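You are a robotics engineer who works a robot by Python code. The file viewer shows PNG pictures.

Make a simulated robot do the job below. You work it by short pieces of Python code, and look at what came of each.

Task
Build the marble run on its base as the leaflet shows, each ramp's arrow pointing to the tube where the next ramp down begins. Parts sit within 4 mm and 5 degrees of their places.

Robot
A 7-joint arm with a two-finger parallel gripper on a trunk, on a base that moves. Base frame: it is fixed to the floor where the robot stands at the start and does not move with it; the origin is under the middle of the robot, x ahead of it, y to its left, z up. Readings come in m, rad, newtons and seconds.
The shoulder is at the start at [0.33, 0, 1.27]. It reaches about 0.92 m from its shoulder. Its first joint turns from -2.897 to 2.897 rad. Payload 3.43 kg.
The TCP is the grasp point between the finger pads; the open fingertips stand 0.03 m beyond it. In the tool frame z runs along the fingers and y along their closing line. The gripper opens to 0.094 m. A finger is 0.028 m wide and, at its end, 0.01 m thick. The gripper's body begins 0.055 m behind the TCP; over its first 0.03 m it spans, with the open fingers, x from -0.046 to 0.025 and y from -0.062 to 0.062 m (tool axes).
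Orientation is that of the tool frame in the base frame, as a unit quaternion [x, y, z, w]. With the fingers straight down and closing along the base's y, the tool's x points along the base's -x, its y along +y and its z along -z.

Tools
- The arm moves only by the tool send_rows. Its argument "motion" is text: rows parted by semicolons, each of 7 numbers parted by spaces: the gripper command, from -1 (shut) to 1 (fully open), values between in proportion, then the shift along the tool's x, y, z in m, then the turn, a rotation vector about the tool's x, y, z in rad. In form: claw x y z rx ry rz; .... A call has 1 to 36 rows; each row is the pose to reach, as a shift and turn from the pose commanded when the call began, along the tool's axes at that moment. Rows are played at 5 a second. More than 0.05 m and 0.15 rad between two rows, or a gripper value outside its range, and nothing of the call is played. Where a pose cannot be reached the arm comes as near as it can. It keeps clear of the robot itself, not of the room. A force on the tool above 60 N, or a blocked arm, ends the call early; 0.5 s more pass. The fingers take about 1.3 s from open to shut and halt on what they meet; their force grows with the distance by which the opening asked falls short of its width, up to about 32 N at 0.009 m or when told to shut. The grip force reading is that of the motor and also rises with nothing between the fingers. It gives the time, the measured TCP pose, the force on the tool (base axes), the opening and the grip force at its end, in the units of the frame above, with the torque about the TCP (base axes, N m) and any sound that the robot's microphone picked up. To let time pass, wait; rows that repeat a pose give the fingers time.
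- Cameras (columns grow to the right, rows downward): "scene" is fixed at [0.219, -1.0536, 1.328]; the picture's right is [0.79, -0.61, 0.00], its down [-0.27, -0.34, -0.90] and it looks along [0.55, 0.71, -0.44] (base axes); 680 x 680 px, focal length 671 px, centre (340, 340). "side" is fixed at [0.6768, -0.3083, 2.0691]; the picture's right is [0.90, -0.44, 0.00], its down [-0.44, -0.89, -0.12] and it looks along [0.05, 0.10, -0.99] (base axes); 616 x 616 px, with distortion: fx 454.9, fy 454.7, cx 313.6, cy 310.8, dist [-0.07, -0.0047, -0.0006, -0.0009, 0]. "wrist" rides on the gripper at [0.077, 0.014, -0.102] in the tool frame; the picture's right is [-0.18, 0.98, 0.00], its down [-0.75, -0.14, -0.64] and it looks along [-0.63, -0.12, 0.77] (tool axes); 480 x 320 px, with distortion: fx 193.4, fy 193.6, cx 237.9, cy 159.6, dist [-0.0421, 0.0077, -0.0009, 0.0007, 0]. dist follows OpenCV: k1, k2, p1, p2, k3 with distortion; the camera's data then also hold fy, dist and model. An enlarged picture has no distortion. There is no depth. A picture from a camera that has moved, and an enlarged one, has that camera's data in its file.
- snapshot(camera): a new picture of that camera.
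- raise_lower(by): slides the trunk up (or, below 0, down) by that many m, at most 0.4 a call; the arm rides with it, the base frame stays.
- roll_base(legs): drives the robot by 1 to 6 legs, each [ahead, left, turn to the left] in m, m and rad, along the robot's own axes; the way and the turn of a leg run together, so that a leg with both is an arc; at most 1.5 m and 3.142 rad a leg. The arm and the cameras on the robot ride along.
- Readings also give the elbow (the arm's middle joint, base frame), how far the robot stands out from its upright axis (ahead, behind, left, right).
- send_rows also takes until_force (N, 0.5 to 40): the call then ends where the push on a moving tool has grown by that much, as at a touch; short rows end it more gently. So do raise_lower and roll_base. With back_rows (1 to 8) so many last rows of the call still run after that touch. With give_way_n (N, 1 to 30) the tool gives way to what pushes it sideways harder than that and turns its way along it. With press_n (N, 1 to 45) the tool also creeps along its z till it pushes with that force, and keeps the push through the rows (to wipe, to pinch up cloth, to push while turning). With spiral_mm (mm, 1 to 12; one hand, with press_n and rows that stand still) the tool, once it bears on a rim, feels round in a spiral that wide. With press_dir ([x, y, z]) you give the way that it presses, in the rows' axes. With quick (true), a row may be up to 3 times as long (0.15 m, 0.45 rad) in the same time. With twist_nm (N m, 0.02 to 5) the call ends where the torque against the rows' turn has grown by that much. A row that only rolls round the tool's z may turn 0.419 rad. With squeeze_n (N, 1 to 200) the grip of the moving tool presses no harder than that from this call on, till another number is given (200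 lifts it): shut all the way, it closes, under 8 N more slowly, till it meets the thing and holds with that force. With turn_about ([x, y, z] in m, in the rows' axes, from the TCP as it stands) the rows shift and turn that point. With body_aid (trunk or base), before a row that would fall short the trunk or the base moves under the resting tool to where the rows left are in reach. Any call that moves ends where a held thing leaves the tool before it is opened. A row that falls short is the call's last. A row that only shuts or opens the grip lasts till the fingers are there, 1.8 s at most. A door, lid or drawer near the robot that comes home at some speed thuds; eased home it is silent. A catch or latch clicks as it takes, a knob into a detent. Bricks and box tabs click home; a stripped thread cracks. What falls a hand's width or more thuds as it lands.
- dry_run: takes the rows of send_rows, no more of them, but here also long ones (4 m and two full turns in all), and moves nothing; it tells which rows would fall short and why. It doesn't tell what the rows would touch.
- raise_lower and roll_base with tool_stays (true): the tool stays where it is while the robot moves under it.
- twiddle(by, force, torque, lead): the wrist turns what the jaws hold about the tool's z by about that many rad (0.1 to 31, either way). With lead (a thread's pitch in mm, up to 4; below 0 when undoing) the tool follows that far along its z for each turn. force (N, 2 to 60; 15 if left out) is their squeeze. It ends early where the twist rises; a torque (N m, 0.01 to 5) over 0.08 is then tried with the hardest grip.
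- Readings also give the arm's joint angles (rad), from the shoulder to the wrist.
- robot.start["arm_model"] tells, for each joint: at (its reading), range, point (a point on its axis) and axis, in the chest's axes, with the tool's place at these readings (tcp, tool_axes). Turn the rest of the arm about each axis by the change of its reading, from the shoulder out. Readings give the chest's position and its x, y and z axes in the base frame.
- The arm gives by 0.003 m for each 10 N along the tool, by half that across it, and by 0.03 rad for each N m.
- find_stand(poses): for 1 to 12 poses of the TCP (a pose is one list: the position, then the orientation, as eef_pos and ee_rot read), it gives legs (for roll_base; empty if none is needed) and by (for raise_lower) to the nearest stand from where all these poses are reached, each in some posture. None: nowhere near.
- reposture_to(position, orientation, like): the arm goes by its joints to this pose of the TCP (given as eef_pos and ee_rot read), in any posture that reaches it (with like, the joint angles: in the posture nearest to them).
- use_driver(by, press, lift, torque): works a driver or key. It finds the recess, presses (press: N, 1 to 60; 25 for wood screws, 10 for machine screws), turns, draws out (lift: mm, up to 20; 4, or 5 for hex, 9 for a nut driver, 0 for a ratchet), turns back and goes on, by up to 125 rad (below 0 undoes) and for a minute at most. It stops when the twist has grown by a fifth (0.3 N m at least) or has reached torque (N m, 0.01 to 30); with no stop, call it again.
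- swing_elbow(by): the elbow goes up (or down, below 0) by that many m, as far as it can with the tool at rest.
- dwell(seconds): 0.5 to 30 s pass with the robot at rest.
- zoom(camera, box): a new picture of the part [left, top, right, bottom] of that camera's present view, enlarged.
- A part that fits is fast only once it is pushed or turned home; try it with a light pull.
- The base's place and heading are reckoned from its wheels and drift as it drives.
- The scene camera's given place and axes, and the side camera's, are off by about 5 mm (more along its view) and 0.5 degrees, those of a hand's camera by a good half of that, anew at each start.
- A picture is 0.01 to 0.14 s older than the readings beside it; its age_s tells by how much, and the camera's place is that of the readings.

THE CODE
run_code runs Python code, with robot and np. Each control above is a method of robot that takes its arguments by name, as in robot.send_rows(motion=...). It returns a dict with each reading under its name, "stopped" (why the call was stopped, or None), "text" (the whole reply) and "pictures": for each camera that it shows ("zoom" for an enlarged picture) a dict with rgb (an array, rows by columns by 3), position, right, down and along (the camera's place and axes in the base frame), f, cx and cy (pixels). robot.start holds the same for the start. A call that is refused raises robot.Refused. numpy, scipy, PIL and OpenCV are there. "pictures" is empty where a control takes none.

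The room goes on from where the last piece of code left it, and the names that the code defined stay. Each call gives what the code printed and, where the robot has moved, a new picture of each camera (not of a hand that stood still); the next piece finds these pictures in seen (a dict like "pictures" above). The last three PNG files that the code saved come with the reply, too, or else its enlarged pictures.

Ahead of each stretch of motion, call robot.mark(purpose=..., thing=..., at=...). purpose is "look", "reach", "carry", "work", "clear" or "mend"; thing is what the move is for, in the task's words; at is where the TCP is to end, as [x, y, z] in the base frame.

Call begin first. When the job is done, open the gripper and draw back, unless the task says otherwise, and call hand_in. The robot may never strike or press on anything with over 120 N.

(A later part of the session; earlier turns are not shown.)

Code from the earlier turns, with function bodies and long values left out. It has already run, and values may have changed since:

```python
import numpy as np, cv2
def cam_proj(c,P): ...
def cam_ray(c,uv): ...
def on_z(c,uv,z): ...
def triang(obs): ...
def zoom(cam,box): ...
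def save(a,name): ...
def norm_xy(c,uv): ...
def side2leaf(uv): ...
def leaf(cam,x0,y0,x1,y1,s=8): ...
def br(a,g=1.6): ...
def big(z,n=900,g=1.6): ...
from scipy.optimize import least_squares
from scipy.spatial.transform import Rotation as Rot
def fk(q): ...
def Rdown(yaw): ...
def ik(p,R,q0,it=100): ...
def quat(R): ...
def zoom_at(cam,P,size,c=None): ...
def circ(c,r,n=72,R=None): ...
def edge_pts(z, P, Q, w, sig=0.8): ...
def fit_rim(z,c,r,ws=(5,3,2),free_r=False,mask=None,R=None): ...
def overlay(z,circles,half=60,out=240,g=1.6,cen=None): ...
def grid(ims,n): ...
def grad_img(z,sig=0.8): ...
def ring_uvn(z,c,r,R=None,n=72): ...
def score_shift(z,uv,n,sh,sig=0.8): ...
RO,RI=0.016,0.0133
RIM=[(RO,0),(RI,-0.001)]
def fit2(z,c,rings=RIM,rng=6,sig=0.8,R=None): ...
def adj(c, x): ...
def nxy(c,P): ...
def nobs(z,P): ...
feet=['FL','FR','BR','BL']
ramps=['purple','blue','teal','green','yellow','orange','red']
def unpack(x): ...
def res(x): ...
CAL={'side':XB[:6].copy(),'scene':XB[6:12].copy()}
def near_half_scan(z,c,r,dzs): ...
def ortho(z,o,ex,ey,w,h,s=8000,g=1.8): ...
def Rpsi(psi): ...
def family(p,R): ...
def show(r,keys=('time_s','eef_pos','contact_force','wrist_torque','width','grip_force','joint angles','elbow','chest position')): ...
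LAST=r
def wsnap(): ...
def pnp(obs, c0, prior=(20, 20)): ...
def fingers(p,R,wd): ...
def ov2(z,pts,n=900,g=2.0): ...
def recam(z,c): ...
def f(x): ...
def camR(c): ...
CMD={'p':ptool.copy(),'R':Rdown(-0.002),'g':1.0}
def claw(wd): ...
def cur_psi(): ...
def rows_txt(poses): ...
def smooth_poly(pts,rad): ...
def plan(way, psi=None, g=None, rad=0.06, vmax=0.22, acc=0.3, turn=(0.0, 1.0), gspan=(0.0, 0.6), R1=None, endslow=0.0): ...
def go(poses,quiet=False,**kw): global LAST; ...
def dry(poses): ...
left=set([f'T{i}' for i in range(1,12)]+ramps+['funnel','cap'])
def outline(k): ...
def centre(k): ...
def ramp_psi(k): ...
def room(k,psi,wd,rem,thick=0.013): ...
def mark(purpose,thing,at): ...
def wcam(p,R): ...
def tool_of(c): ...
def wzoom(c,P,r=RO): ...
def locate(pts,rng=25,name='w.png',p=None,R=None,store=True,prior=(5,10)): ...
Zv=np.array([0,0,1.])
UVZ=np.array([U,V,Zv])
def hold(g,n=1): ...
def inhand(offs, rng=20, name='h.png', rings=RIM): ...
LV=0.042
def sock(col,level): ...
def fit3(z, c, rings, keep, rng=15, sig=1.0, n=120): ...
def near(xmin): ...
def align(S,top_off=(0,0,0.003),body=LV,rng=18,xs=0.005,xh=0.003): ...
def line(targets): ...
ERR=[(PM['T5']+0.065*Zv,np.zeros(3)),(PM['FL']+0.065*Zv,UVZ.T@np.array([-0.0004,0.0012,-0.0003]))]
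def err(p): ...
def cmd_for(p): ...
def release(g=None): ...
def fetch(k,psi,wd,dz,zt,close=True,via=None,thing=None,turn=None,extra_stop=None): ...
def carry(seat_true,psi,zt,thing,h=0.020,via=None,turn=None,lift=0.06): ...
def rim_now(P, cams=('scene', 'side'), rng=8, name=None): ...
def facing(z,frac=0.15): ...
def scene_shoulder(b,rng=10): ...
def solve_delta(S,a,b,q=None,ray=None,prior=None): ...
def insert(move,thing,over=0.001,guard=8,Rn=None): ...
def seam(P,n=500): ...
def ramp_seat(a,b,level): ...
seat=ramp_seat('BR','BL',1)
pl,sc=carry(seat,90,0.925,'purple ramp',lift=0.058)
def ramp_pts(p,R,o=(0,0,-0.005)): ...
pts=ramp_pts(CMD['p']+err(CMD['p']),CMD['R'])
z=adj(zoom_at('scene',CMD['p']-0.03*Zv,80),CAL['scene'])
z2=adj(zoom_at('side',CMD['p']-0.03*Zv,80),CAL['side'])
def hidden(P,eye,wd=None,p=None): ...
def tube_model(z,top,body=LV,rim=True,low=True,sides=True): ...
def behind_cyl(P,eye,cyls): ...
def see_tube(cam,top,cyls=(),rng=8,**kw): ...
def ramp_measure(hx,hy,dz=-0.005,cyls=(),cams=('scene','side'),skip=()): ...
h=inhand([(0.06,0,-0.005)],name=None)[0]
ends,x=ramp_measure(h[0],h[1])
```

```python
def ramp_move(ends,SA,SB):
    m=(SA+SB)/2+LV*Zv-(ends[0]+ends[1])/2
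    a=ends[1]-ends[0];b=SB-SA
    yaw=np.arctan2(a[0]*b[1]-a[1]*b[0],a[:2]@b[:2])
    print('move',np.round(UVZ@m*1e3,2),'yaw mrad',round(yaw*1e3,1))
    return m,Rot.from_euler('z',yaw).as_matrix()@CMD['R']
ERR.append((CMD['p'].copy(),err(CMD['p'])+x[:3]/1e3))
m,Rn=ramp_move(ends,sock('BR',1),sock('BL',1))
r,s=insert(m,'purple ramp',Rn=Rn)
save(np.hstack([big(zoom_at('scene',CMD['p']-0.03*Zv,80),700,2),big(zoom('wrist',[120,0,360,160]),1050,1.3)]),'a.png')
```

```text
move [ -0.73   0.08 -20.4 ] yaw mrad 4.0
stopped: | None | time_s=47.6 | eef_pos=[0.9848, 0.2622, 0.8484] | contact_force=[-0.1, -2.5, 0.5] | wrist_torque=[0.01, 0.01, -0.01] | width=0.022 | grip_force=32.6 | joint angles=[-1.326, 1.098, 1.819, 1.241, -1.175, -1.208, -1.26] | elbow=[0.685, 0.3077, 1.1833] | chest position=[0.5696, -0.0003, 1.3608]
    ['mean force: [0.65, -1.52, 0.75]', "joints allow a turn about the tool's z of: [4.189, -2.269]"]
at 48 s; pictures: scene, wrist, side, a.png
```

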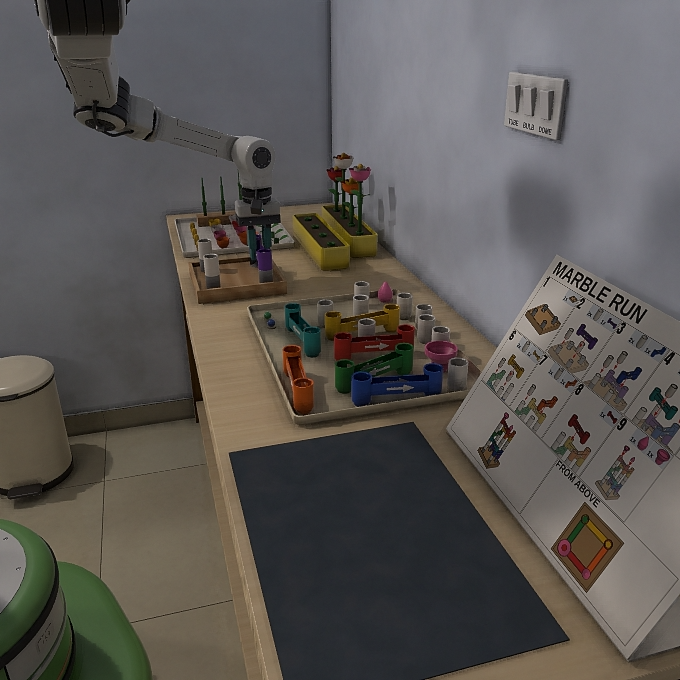

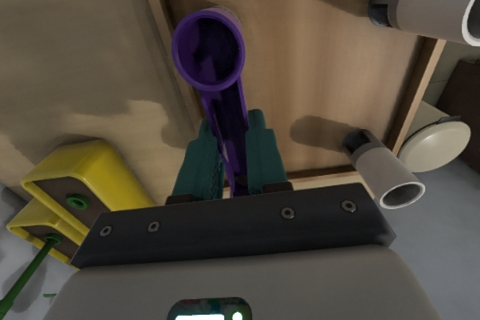

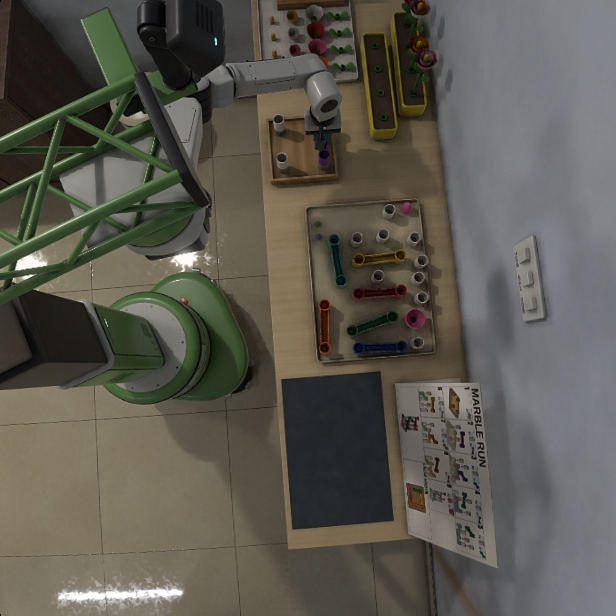

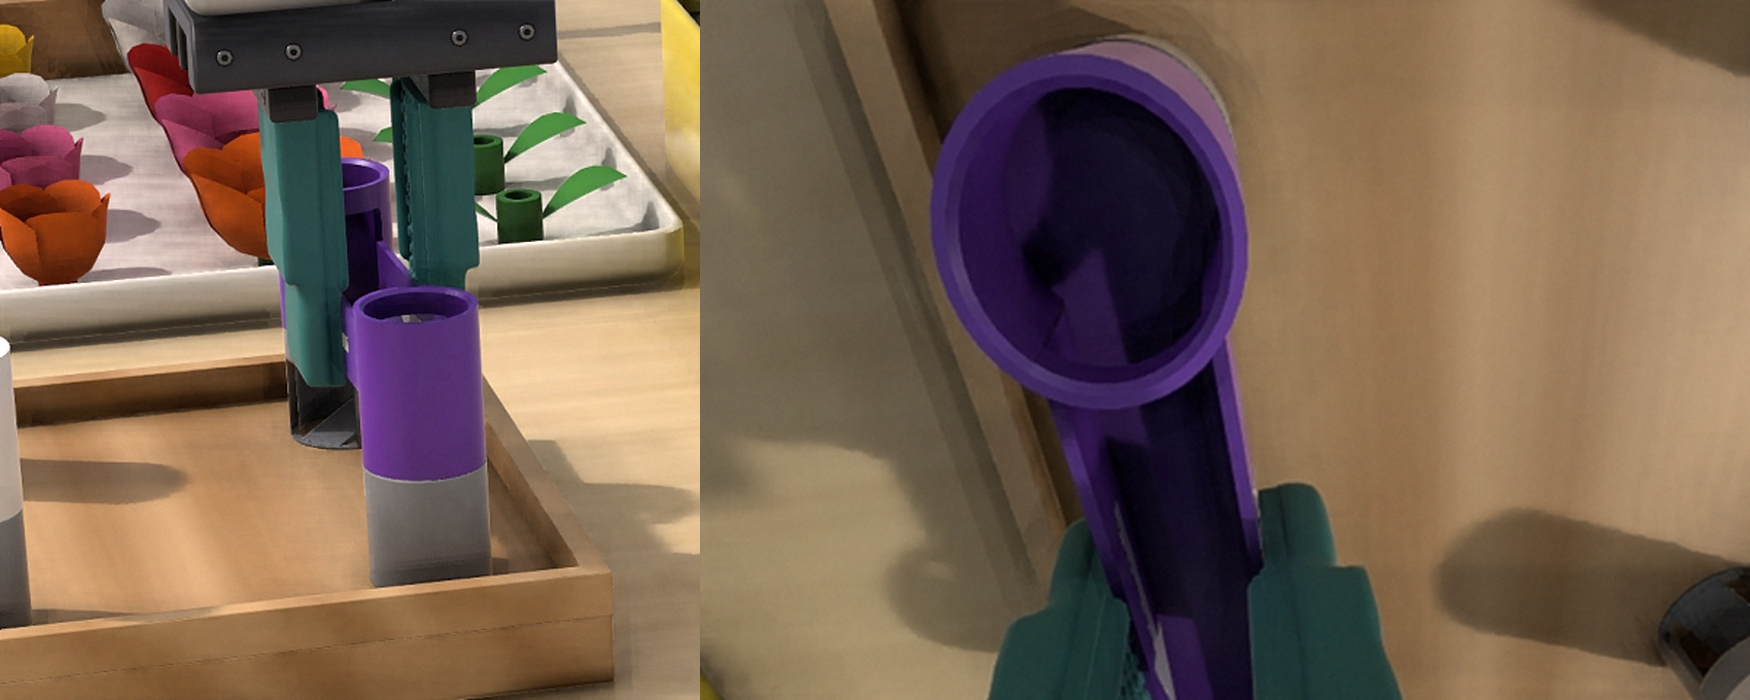

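```python
TOP={c:sock(c,2) for c in feet}      # free rim of each column, as last measured
LEVEL={c:1 for c in feet}
def survey(cols,name=None,cams=('scene','side')):
    ims=[]
    for c in cols:
        P=sock(c,LEVEL[c]+1); print(c,end=' '); p,im=rim_now(P,cams,rng=12); ims.append(im)
        if np.linalg.norm(p-P)<0.005: TOP[c]=p
        else: print('   not trusted')
    if name: save(np.hstack(ims),name)
    return ims
def tower_pts():
    L=[]
    for c in feet:
        for l in range(LEVEL[c]+1): L+=[circ(sock(c,l+1),RO,16),circ(sock(c,l+1)-0.021*Zv,RO,16)]
    for k,(a,b,l) in DONE_R.items():
        t=np.linspace(0,1,13)[:,None]; A,B=sock(a,l+1),sock(b,l+1); n=np.cross(Zv,(B-A)/0.12)
        for sg in(-1,1): L.append(A+(B-A)*t+sg*n*0.0115-0.009*Zv)
    return np.vstack(L)
DONE_R={'purple':('BR','BL',1)}
def box_d(q,lo,hi): return np.linalg.norm(np.maximum(np.maximum(np.array(lo)-q,q-np.array(hi)),0),axis=1).min()
def clearance(pl,held=None,skip0=0.0,skip1=0.0,omit=()):
    # least distance of fingers, hand and held part from tower and tray parts, away from the path's two ends
    W_=np.vstack([tower_pts()]+[outline(j) for j in left if j not in omit]); P=[CMD['p']]+[p for g,p,R in pl]; Rs=[CMD['R']]+[R for g,p,R in pl]; best=(9,None)
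    for i in range(len(P)-1):
        for t in(0.25,0.5,0.75,1):
            p=P[i]*(1-t)+P[i+1]*t; R=Rs[i]@Rot.from_rotvec(Rot.from_matrix(Rs[i].T@Rs[i+1]).as_rotvec()*t).as_matrix()
            if np.linalg.norm((p-P[0])[:2])<skip0 or np.linalg.norm((p-P[-1])[:2])<skip1: continue
            q=(W_-p)@R; h=(pl[i][0]+1)*0.047/2 if held is None else 0.016
            d=min(box_d(q,(-.015,-h-.016,-.06),(.015,h+.016,.03)),box_d(q,(-.05,-.064,-.3),(.027,.064,-.055)),box_d(q,(.05,-.01,-.14),(.105,.04,-.085)))
            if held=='tube': d=min(d,box_d(q,(-RO,-RO,0),(RO,RO,.053)))
            if held=='ramp': d=min(d,box_d(q,(-.076,-RO,0),(.076,RO,.045)))
            if d<best[0]: best=(d,np.round(UVZ@p,3))
    return best
def carry(seat_true,psi,zt,thing,h=0.020,via=None,turn=None,lift=0.06,vert=0.018):
    sc=cmd_for(seat_true); mark('carry',thing,sc)
    pre=sc+h*Zv
    a=CMD['p'].copy(); z0=a[2]; a[2]=max(z0+lift+0.05,zt+0.0) if via is None else via
    b=pre.copy(); b[2]=zt
    return plan([a,b,pre],psi=psi,rad=[(a[2]-z0-lift,0.12),(0.07,max(zt-pre[2]-vert,0.002))],turn=(lift+0.01,-0.03) if turn is None else turn),sc
def let_go(thing,k,wd):
    mark('clear',thing,CMD['p']+0.05*Zv); go(release(claw(wd)),quiet=True); left.discard(k)
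def grab(k,psi,thing,zt=None,via=None):
    ramp=k in ramps; zt=CMD['p'][2]+0.072 if zt is None else zt
    pl=fetch(k,psi,0.034 if ramp else 0.042,-0.005 if ramp else 0.003,zt,thing=thing,via=via)
    cl=clearance(pl,None,0.004,0.004); print('fetch',len(pl),'rows, clearance',cl); assert cl[0]>0.008
    r=go(pl); assert r['stopped'] is None and abs(r['width']-(0.0222 if ramp else 0.0306))<0.002
    return inhand([(0.06,0,-0.005)] if ramp else [(0,0,0.003)],name=None)[0]
def aim(col):
    N=sock(col,LEVEL[col]+1); d=(N-TOP[col])*[1,1,0]; n=np.linalg.norm(d)
    return TOP[col]+d*min(1,0.0003/max(n,1e-9))
def measure_tube(col,top_off=(0,0,0.003),body=LV):
    S=TOP[col]; e0=err(CMD['p'])
    d,im,a,b=align(S-e0,top_off,body)
    q,ray,sq,im2=scene_shoulder(b+e0)
    dl,e=solve_delta(S,a,b,q,ray); mv=aim(col)-(b+dl)
    print('scene',np.round(UVZ@(q-b-e0)*1e3,2),round(float(sq),2),'delta',np.round(UVZ@dl*1e3,2),'worst',round(e,1),'MOVE',np.round(UVZ@mv*1e3,2))
    save(np.hstack([im,im2]),'m.png'); return mv,dl
def bring_tube(col,psi,thing):
    seat=aim(col)+Zv*(LV+0.003)
    pl,sc=carry(seat,psi,seat[2]+0.065,thing)
    cl=clearance(pl,'tube',0.004,0.004,omit=(HELD,)); print('carry',len(pl),'rows, clearance',cl); assert cl[0]>0.012
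    r=go(pl); assert r['stopped'] is None
    return measure_tube(col)
let_go('purple ramp','purple',0.036)
HELD='T1'; h=grab('T1',20,'first tube of step 3')
survey(feet,'s.png')
mv,dl=bring_tube('BL',0,'first tube of step 3')
```

```text
fetch 19 rows, clearance (np.float64(0.02738541908057237), array([0.831, 0.586, 0.903]))
stopped: | None | time_s=53.0 | eef_pos=[1.0694, -0.0069, 0.8167] | contact_force=[-0.5, -0.5, -0.3] | wrist_torque=[-0.03, 0.0, 0.0] | width=0.0311 | grip_force=31.6 | joint angles=[-0.693, 1.061, 1.827, 1.114, -1.185, -1.145, -0.557] | elbow=[0.8378, 0.1746, 1.1741] | chest position=[0.5697, -0.0003, 1.3608]
    ['mean force: [0.09, -0.02, -0.21]', "joints allow a turn about the tool's z of: [3.491, -2.793]"]
in hand [-0.91 -0.27  3.  ] 0.63
FL scene [-0.13 -0.1   0.  ] 1.22 | side [ 1.16 -4.02  0.  ] 0.42 | -> [ 0.35 -4.6   1.26] [0.0009, 0.0009]
FR scene [0.42 0.46 0.  ] 1.33 | side [0.35 0.22 0.  ] 1.45 | -> [0.37 0.17 0.1 ] [0.0, 0.0]
BR scene [-0.34 -0.76  0.  ] 1.1 | side [-0.17  0.22  0.  ] 1.18 | -> [-0.14  0.4  -0.38] [0.0, 0.0]
BL scene [-0.27  0.51  0.  ] 1.19 | side [-4.5   4.79  0.  ] 0.23 | -> [-2.02  5.   -1.15] [0.0024, 0.0024]
   not trusted
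carry 15 rows, clearance (np.float64(0.03944030081083664), array([0.832, 0.644, 0.947]))
stopped: | None | time_s=56.4 | eef_pos=[1.0065, 0.318, 0.9186] | contact_force=[-0.5, 0.3, -0.1] | wrist_torque=[0.0, -0.01, 0.0] | width=0.0311 | grip_force=31.6 | joint angles=[-1.3, 1.286, 1.85, 1.178, -1.4, -1.21, 0.412] | elbow=[0.6981, 0.3326, 1.2459] | chest position=[0.5697, -0.0, 1.36]
    ["joints allow a turn about the tool's z of: [2.443, -3.491]"]
socket seen [-0.24 -0.26  0.  ] 0.8 shoulder seen [ 0.72 -0.21  0.  ] 1.76 -> move [ -0.95  -0.06 -19.99]
scene [-0.21 -0.02 -0.18] 1.06 delta [ 0.27  0.72 -0.03] worst 1.2 MOVE [ -0.86  -0.05 -19.89]
at 56 s; pictures: scene, wrist, side, s.png, m.png
```

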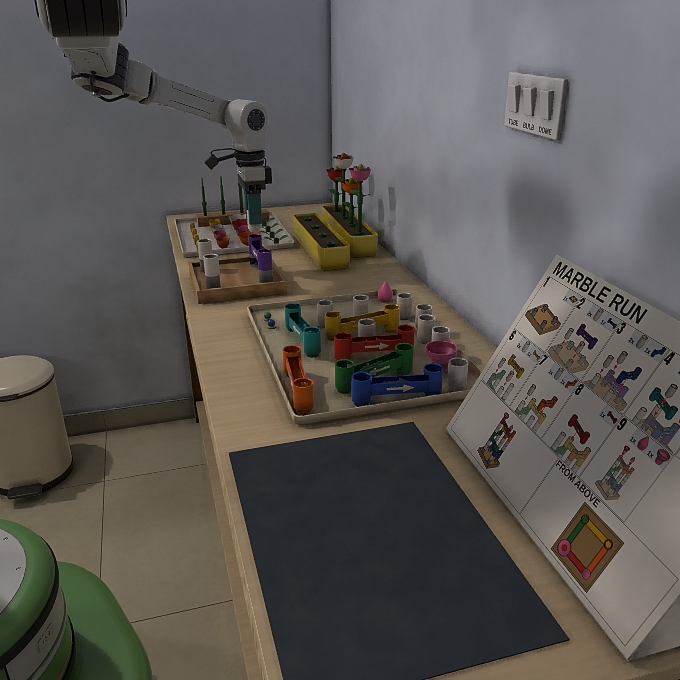

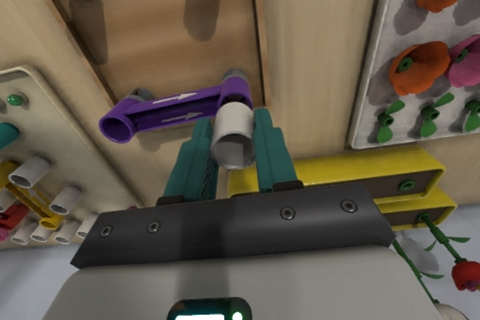

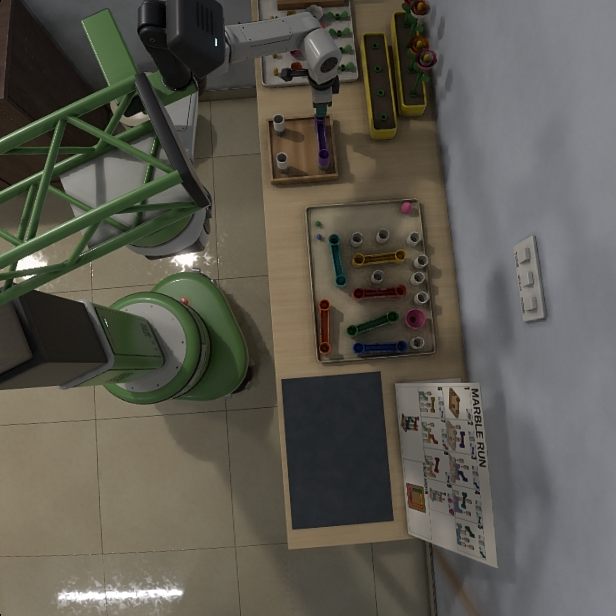

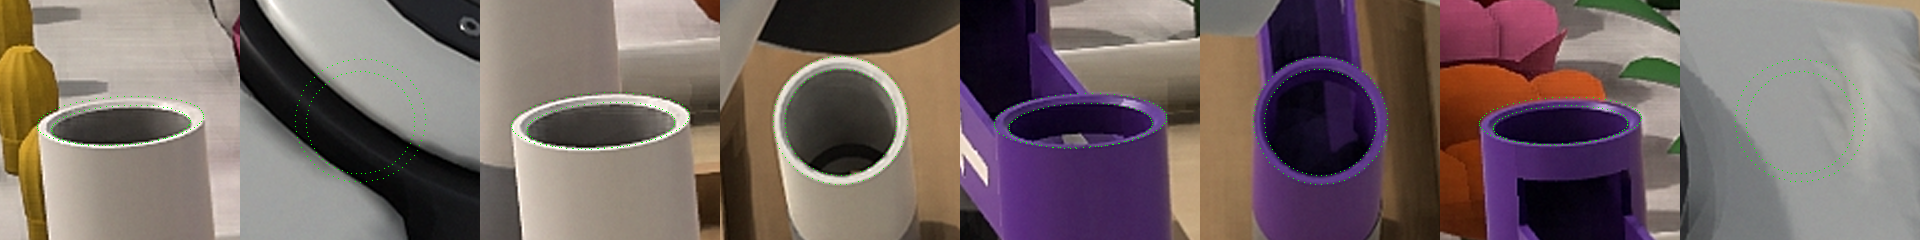

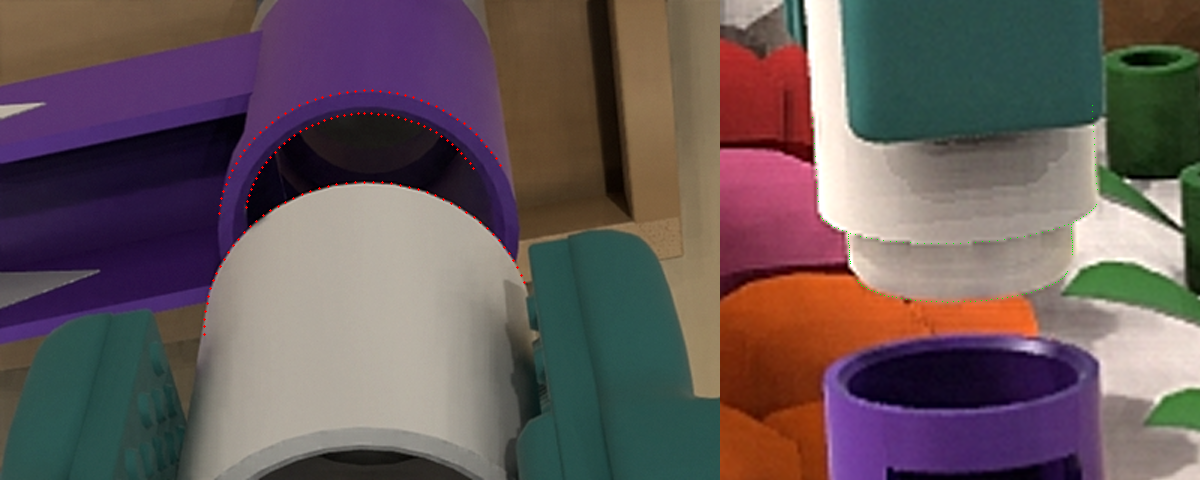

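```python
def survey(cols,name=None):
    ims=[]
    for c in cols:
        P=sock(c,LEVEL[c]+1); P0_=TOP[c].copy(); P0_[2]=P[2]
        A=[np.diag([1/1e-3,1/1e-3,1/0.25e-3])];B=[A[0]@P0_]; used=[]
        for cam in('scene','side'):
            z=adj(zoom_at(cam,P,113 if cam=='scene' else 102),CAL[cam]); q,s=fit2(z,P0_,rng=10)
            ims.append(overlay(z,[circ(q+[0,0,dz],r) for r,dz in RIM],half=60,out=160))
            if s>0.8:
                d=q-z['position'];d/=np.linalg.norm(d);M=(np.eye(3)-np.outer(d,d))/0.12e-3;A.append(M);B.append(M@q);used.append(cam)
        TOP[c]=np.linalg.lstsq(np.vstack(A),np.concatenate(B),rcond=None)[0]
        print(c,LEVEL[c],np.round(UVZ@(TOP[c]-P)*1e3,2),used,end=' | ')
    print()
    if name: save(np.hstack(ims),name)
TOP['FL']=sock('FL',2)+UVZ.T@np.array([-0.00011,-0.00059,0])
def seat_part(mv,thing,cols,Rn=None,pic='p.png',dl=None):
    if dl is not None: ERR.append((CMD['p'].copy(),dl))
    r,s=insert(mv,thing,Rn=Rn)
    mf=np.array(r.get('mean force',r['contact_force'])); print('force u,v,z',np.round(UVZ@mf,2))
    P=np.mean([TOP[c] for c in cols],0)
    save(np.hstack([big(zoom_at('scene',P+0.01*Zv,60 if len(cols)==1 else 90),400,2),big(zoom('wrist',[172,70,292,150] if len(cols)==1 else [120,0,360,160]),600,1.2)]),pic)
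    assert r['stopped'] is None and mf[2]<6 and np.linalg.norm(mf[:2])<4
    for c in cols: TOP[c]=aim(c)+LV*Zv; LEVEL[c]+=1
def bring_tube(col,psi,thing,h):
    seat=aim(col)+Zv*(LV+0.003)-Rpsi(psi)@(h*[1,1,0])
    pl,sc=carry(seat,psi,seat[2]+0.065,thing)
    cl=clearance(pl,'tube',0.004,0.004,omit=(HELD,)); print('carry',len(pl),'rows, clearance',cl); assert cl[0]>0.012
    r=go(pl); assert r['stopped'] is None
    return measure_tube(col,(h[0],h[1],0.003))
seat_part(mv,'first tube of step 3',['BL'],dl=dl)
let_go('first tube of step 3','T1',0.042)
HELD='T3'; h=grab('T3',0,'second tube of step 3')
survey(feet)
mv,dl=bring_tube('FL',0,'second tube of step 3',h)
```

```text
stopped: | None | time_s=58.4 | eef_pos=[1.0053, 0.3193, 0.8984] | contact_force=[-1.4, -0.7, 2.4] | wrist_torque=[-0.02, 0.03, 0.01] | width=0.0311 | grip_force=32.1 | joint angles=[-1.292, 1.251, 1.854, 1.138, -1.381, -1.187, 0.431] | elbow=[0.7, 0.3238, 1.2337] | chest position=[0.5696, -0.0001, 1.3601]
    ['mean force: [-0.62, -0.43, 2.43]', "joints allow a turn about the tool's z of: [2.443, -3.491]"]
force u,v,z [-0.43 -0.62  2.43]
fetch 20 rows, clearance (np.float64(0.028753667111287365), array([0.83 , 0.638, 0.956]))
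stopped: | None | time_s=64.2 | eef_pos=[0.948, -0.0423, 0.8165] | contact_force=[-0.7, 0.1, 1.3] | wrist_torque=[0.0, -0.01, 0.0] | width=0.0306 | grip_force=32.2 | joint angles=[-0.876, 1.038, 2.002, 1.58, -0.991, -1.208, -0.571] | elbow=[0.7952, 0.2184, 1.1614] | chest position=[0.5699, -0.0012, 1.3605]
    ['mean force: [-0.05, 0.21, 0.5]', "joints allow a turn about the tool's z of: [3.84, -3.316]"]
in hand [-0.28 -0.07  3.  ] 0.55
FL 1 [-0.16 -0.36  0.05] ['scene'] | FR 1 [0.37 0.13 0.1 ] ['scene', 'side'] | BR 1 [-0.28 -0.27 -0.13] ['scene'] | BL 2 [-0.04 -0.14 -0.  ] ['scene', 'side'] | 
carry 16 rows, clearance (np.float64(0.04174228103747759), array([0.712, 0.642, 0.95 ]))
stopped: | None | time_s=67.9 | eef_pos=[0.8931, 0.3609, 0.9194] | contact_force=[0.6, 0.0, -0.3] | wrist_torque=[-0.02, -0.03, -0.01] | width=0.0306 | grip_force=32.1 | joint angles=[-1.595, 1.358, 1.979, 1.421, -1.401, -1.14, 0.456] | elbow=[0.5936, 0.3608, 1.2664] | chest position=[0.5699, -0.0011, 1.3608]
    ["joints allow a turn about the tool's z of: [2.443, -4.189]"]
socket seen [-0.17  0.05  0.  ] 0.88 shoulder seen [-0.06 -0.12  0.  ] 1.4 -> move [ -0.24  -0.12 -19.99]
scene [-0.27  0.05  0.11] 0.94 delta [-0.45  1.1  -0.2 ] worst 0.9 MOVE [  0.08   0.13 -20.21]
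at 68 s; pictures: scene, wrist, side, p.png, m.png
```

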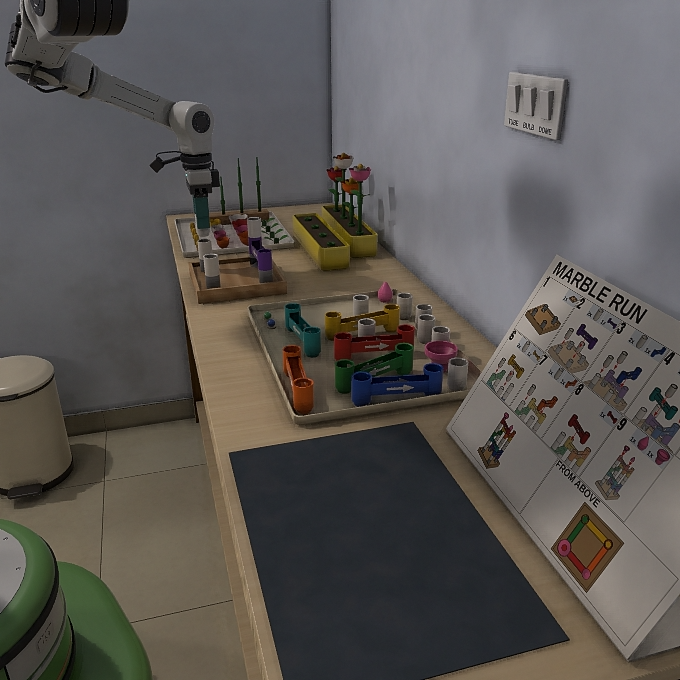

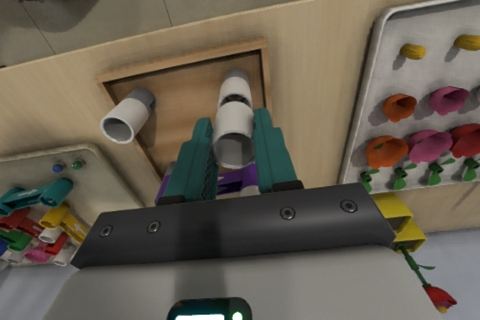

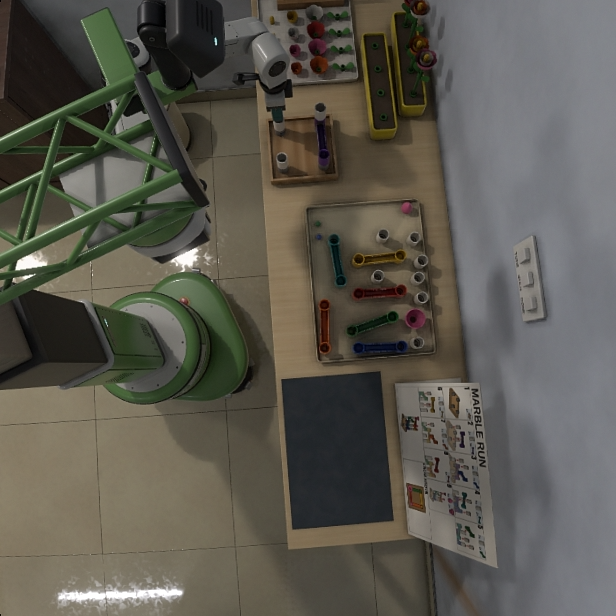

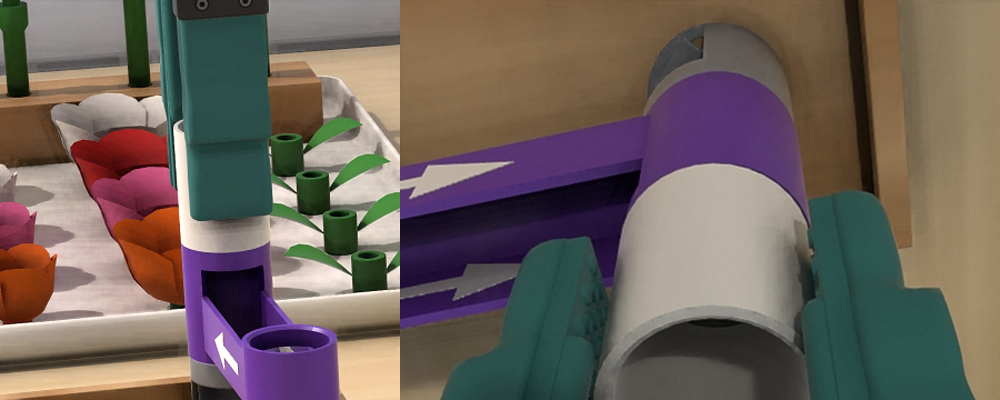

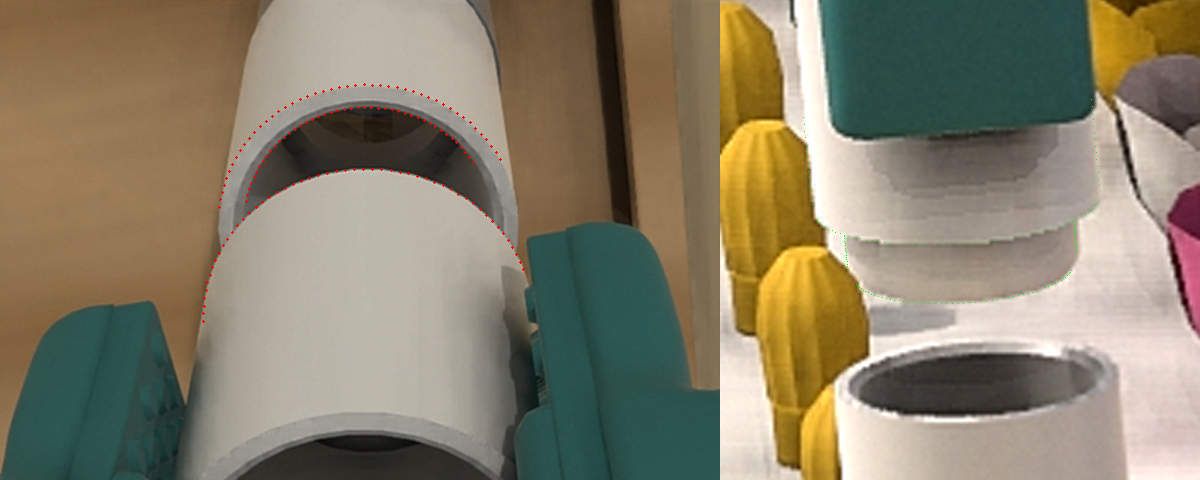

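```python
def bring_ramp(k,A,B,psi,h,cam_at_start=True,**kw):
    # arrow from column A to column B
    cen_off=np.array([h[0]-0.06,h[1],0])
    seat=(aim(A)+aim(B))/2+Zv*(LV-0.005)-Rpsi(psi)@cen_off
    pl,sc=carry(seat,psi,seat[2]+0.065,k+' ramp',lift=0.058,**kw)
    cl=clearance(pl,'ramp',0.004,0.004,omit=(k,)); print('carry',len(pl),'rows, clearance',cl); assert cl[0]>0.010 and len(pl)<=36
    r=go(pl); assert r['stopped'] is None
    return measure_ramp(A,B,cam_at_start)
def measure_ramp(A,B,cam_at_start=True,**kw):
    h=inhand([(0.06,0,-0.005)],name=None)[0]
    cyls=[(TOP[c],0.4) for c in feet]
    ends,x=ramp_measure(h[0],h[1],cyls=cyls,**kw)
    n,f_=(A,B) if cam_at_start else (B,A)
    m,Rn=ramp_move(ends,aim(n),aim(f_))
    return m,Rn,err(CMD['p'])+x[:3]/1e3
seat_part(mv,'second tube of step 3',['FL'],dl=dl)
let_go('second tube of step 3','T3',0.042)
HELD='blue'; h=grab('blue',ramp_psi('blue'),'blue ramp')
survey(feet)
m,Rn,dl=bring_ramp('blue','FR','BR',0,h)
```

```text
stopped: | None | time_s=69.8 | eef_pos=[0.8937, 0.3606, 0.8989] | contact_force=[0.5, -0.3, 0.9] | wrist_torque=[0.02, 0.0, -0.02] | width=0.0306 | grip_force=32.2 | joint angles=[-1.585, 1.319, 1.99, 1.377, -1.381, -1.119, 0.471] | elbow=[0.6023, 0.3541, 1.2529] | chest position=[0.5699, -0.0011, 1.3608]
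    ['mean force: [0.12, -0.23, 1.17]', "joints allow a turn about the tool's z of: [2.443, -4.014]"]
force u,v,z [ 0.19 -0.17  1.17]
fetch 28 rows, clearance (np.float64(0.0296647281292819), array([0.713, 0.637, 0.957]))
stopped: | None | time_s=76.9 | eef_pos=[0.8678, -0.3466, 0.8103] | contact_force=[-0.8, 0.2, 0.7] | wrist_torque=[0.02, -0.02, 0.02] | width=0.0223 | grip_force=32.2 | joint angles=[-0.019, 0.866, 1.667, 1.3, -0.899, -1.326, -0.984] | elbow=[0.8489, -0.0318, 1.1189] | chest position=[0.5703, -0.0006, 1.3603]
    ['mean force: [0.11, 0.05, -0.16]', "joints allow a turn about the tool's z of: [4.189, -2.443]"]
in hand [59.73 -0.01 -5.  ] 1.07
FL 2 [ 0.4  -0.39  0.03] ['scene', 'side'] | FR 1 [0.38 0.15 0.08] ['scene', 'side'] | BR 1 [-0.15  0.25 -0.25] ['scene', 'side'] | BL 2 [-0.01 -0.14 -0.  ] ['scene', 'side'] | 
carry 20 rows, clearance (np.float64(0.03727174771944547), array([ 0.933, -0.018,  0.896]))
stopped: | None | time_s=81.3 | eef_pos=[0.9069, 0.228, 0.9109] | contact_force=[0.4, -0.1, -0.3] | wrist_torque=[0.03, 0.02, 0.0] | width=0.0223 | grip_force=32.6 | joint angles=[-1.477, 1.34, 2.032, 1.689, -1.262, -1.155, 0.028] | elbow=[0.6351, 0.3554, 1.2608] | chest position=[0.5702, -0.0004, 1.3599]
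    ["joints allow a turn about the tool's z of: [1.571, -3.84]"]
in hand [59.73 -0.01 -5.  ] 1.12
end 0 scene n 366 score 1.07 [ 0.32 -0.11 -0.27]
end 0 side n 263 score 1.09 [0.15 0.28 0.14]
end 1 scene n 368 score 1.0 [0.22 0.06 0.34]
end 1 side n 160 score 1.05 [0.38 0.44 0.25]
fit: shift [ 0.3   0.51 -0.11] yaw, pitch mrad [-0.3 -5. ] worst 0.9
move [ -0.31  -0.53 -19.91] yaw mrad 0.0
at 81 s; pictures: scene, wrist, side, p.png, m.png
```

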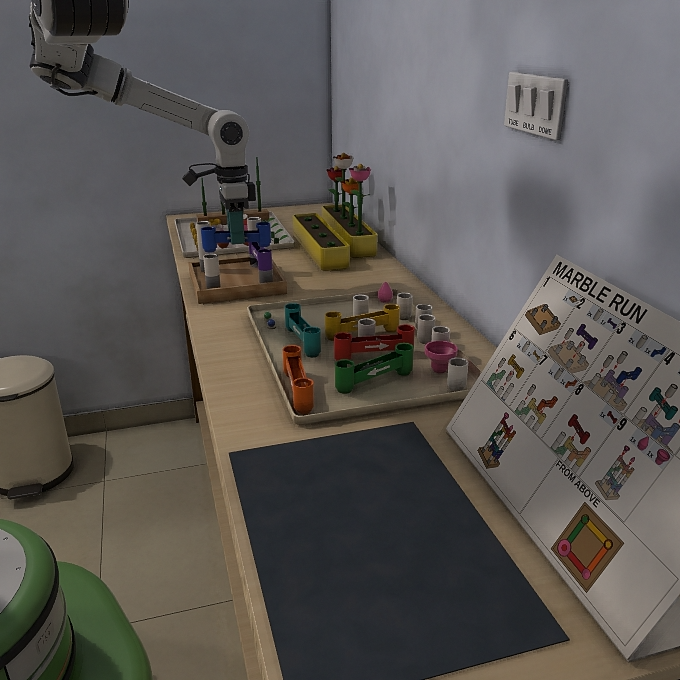

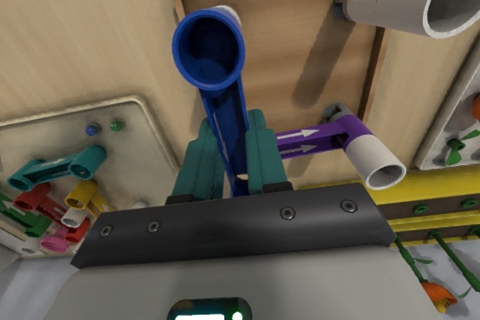

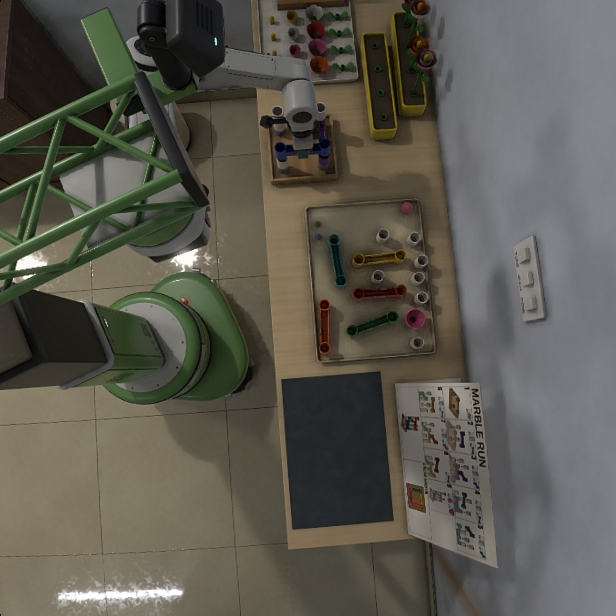

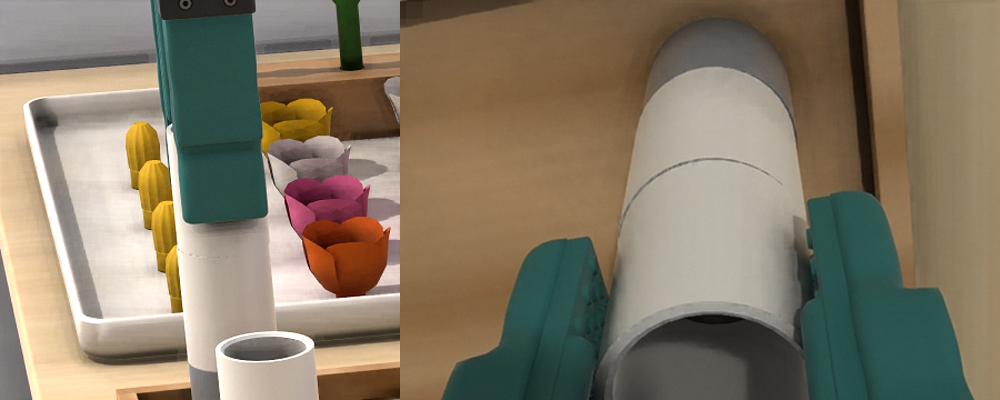

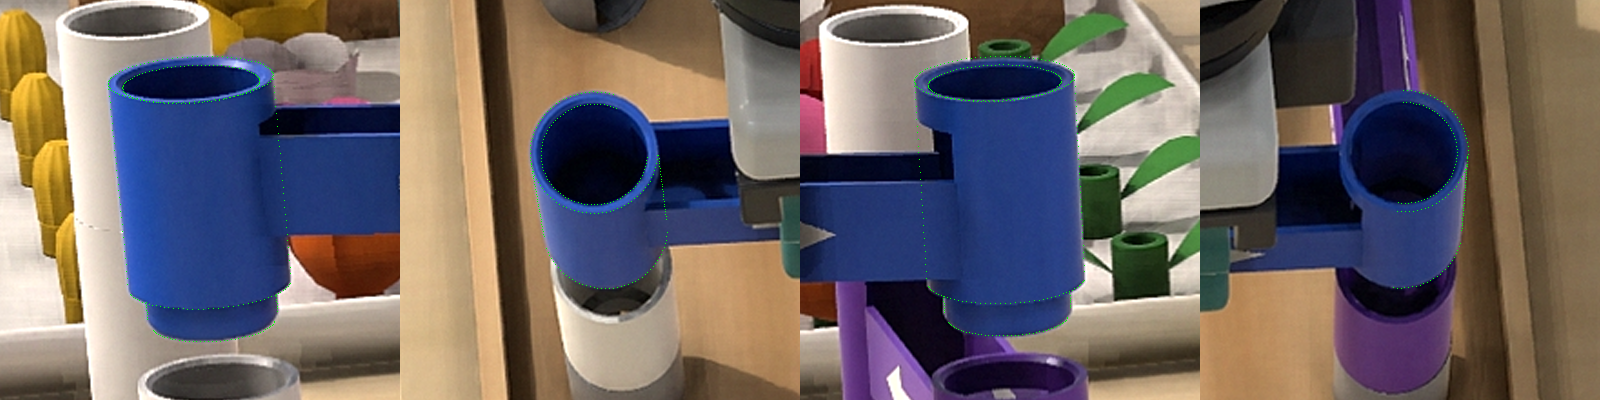

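```python
seat_part(m,'blue ramp',['FR','BR'],Rn=Rn,dl=dl); DONE_R['blue']=('FR','BR',2)
let_go('blue ramp','blue',0.036)
HELD='teal'; h=grab('teal',ramp_psi('teal')-180,'teal ramp')
survey(feet)
save(big(zoom('wrist',[120,0,360,210]),600,1.3),'a.png')
```

```text
stopped: | None | time_s=83.2 | eef_pos=[0.9077, 0.2277, 0.8924] | contact_force=[-0.2, 0.8, 0.1] | wrist_torque=[-0.03, 0.04, 0.03] | width=0.0223 | grip_force=31.8 | joint angles=[-1.47, 1.306, 2.049, 1.649, -1.236, -1.136, 0.038] | elbow=[0.6407, 0.3486, 1.2463] | chest position=[0.5702, -0.0004, 1.3599]
    ['mean force: [0.13, 0.04, 1.1]', "joints allow a turn about the tool's z of: [2.094, -3.84]"]
force u,v,z [0.11 0.08 1.1 ]
fetch 21 rows, clearance (np.float64(0.02806550878647817), array([0.769, 0.525, 0.946]))
stopped: | None | time_s=89.1 | eef_pos=[0.867, -0.0753, 0.8087] | contact_force=[0.2, 0.6, -0.1] | wrist_torque=[0.01, -0.01, -0.02] | width=0.0221 | grip_force=32.0 | joint angles=[-0.756, 1.152, 2.231, 1.766, -0.96, -1.082, 0.557] | elbow=[0.8302, 0.2002, 1.1887] | chest position=[0.5693, -0.0014, 1.3603]
    ['mean force: [0.19, 0.02, -0.28]', "joints allow a turn about the tool's z of: [2.793, -4.538]"]
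in hand [59.09 -0.19 -5.  ] 0.98
FL 2 [ 0.45 -0.26  0.03] ['scene'] | FR 2 [-0.63 -0.73  0.14] ['scene', 'side'] | BR 2 [-0.36  0.02 -0.01] ['scene'] | BL 2 [-0.05 -0.14  0.  ] ['scene', 'side'] |
at 89 s; pictures: scene, wrist, side, p.png, a.png
```

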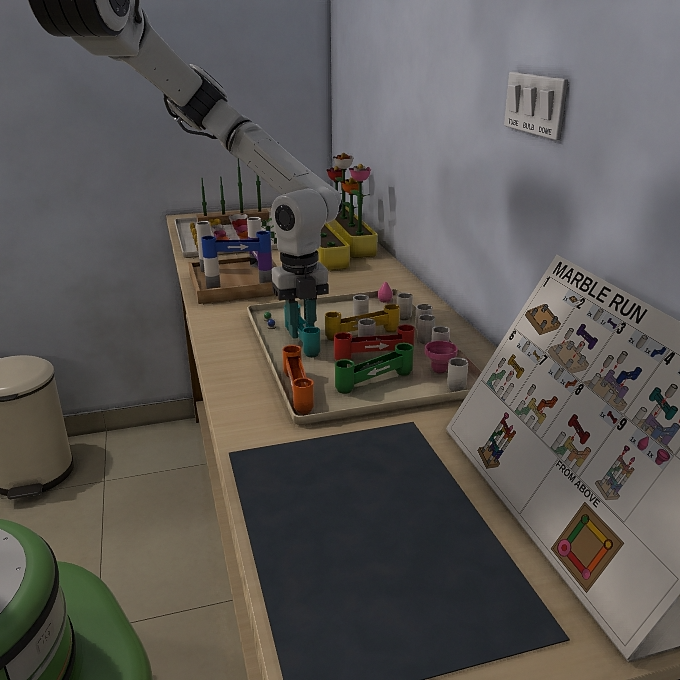

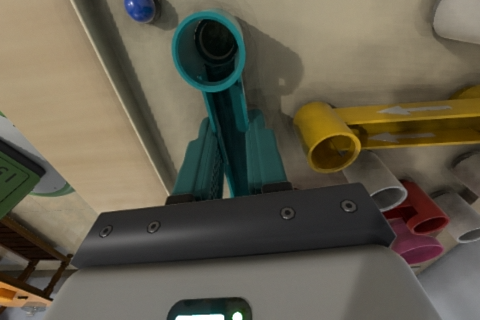

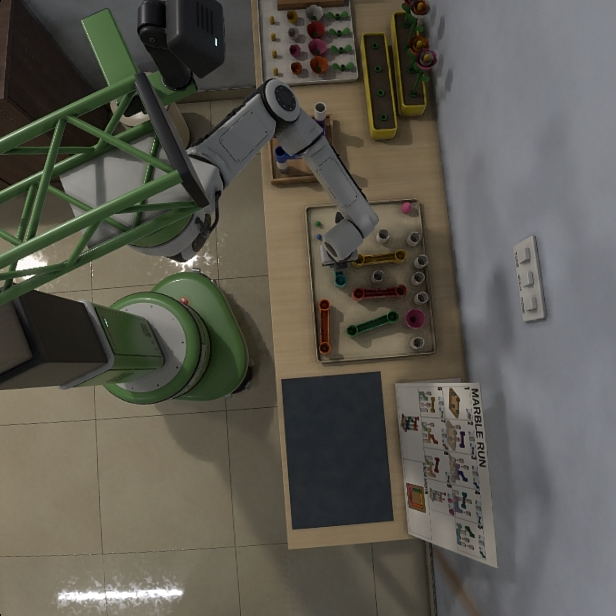

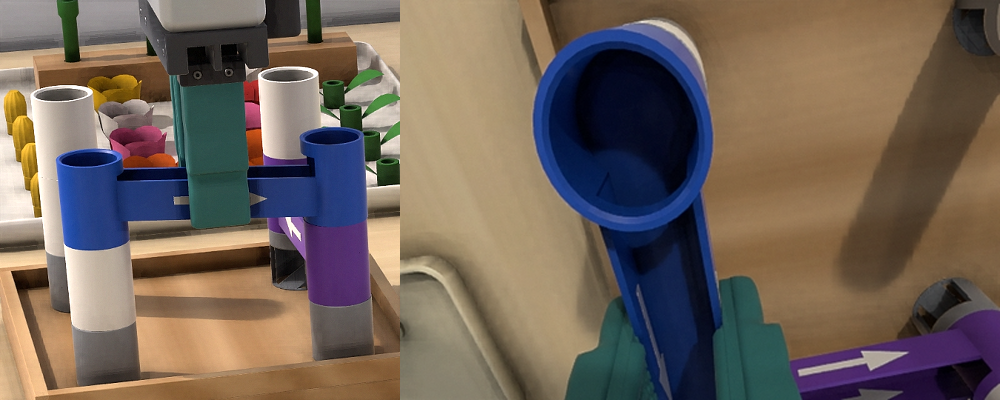

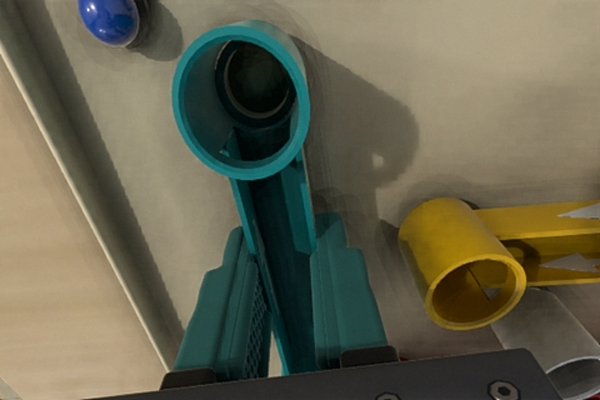

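```python
m,Rn,dl=bring_ramp('teal','FL','FR',90,h,cam_at_start=False)
```

```text
carry 29 rows, clearance (np.float64(0.04095083325502316), array([0.711, 0.581, 0.983]))
stopped: | None | time_s=95.4 | eef_pos=[0.8721, 0.3034, 0.9532] | contact_force=[-0.6, -0.6, -0.6] | wrist_torque=[-0.02, 0.0, 0.01] | width=0.0221 | grip_force=32.2 | joint angles=[-1.73, 1.218, 1.792, 1.7, -1.189, -1.412, -1.246] | elbow=[0.553, 0.348, 1.2229] | chest position=[0.57, -0.0016, 1.36]
    ["joints allow a turn about the tool's z of: [4.189, -2.269]"]
in hand [59.08 -0.21 -5.  ] 0.91
end 0 scene n 366 score 1.04 [0.13 0.27 1.09]
end 0 side n 245 score 1.12 [ 0.09 -0.19 -0.1 ]
end 1 scene n 84 score 1.27 [0.64 0.11 0.69]
end 1 hidden
fit: shift [ 0.29 -0.93  1.19] yaw, pitch mrad [-3.5  2.9] worst 0.4
move [ -0.36   0.86 -21.2 ] yaw mrad -1.8
at 95 s; pictures: scene, wrist, side, m.png
```

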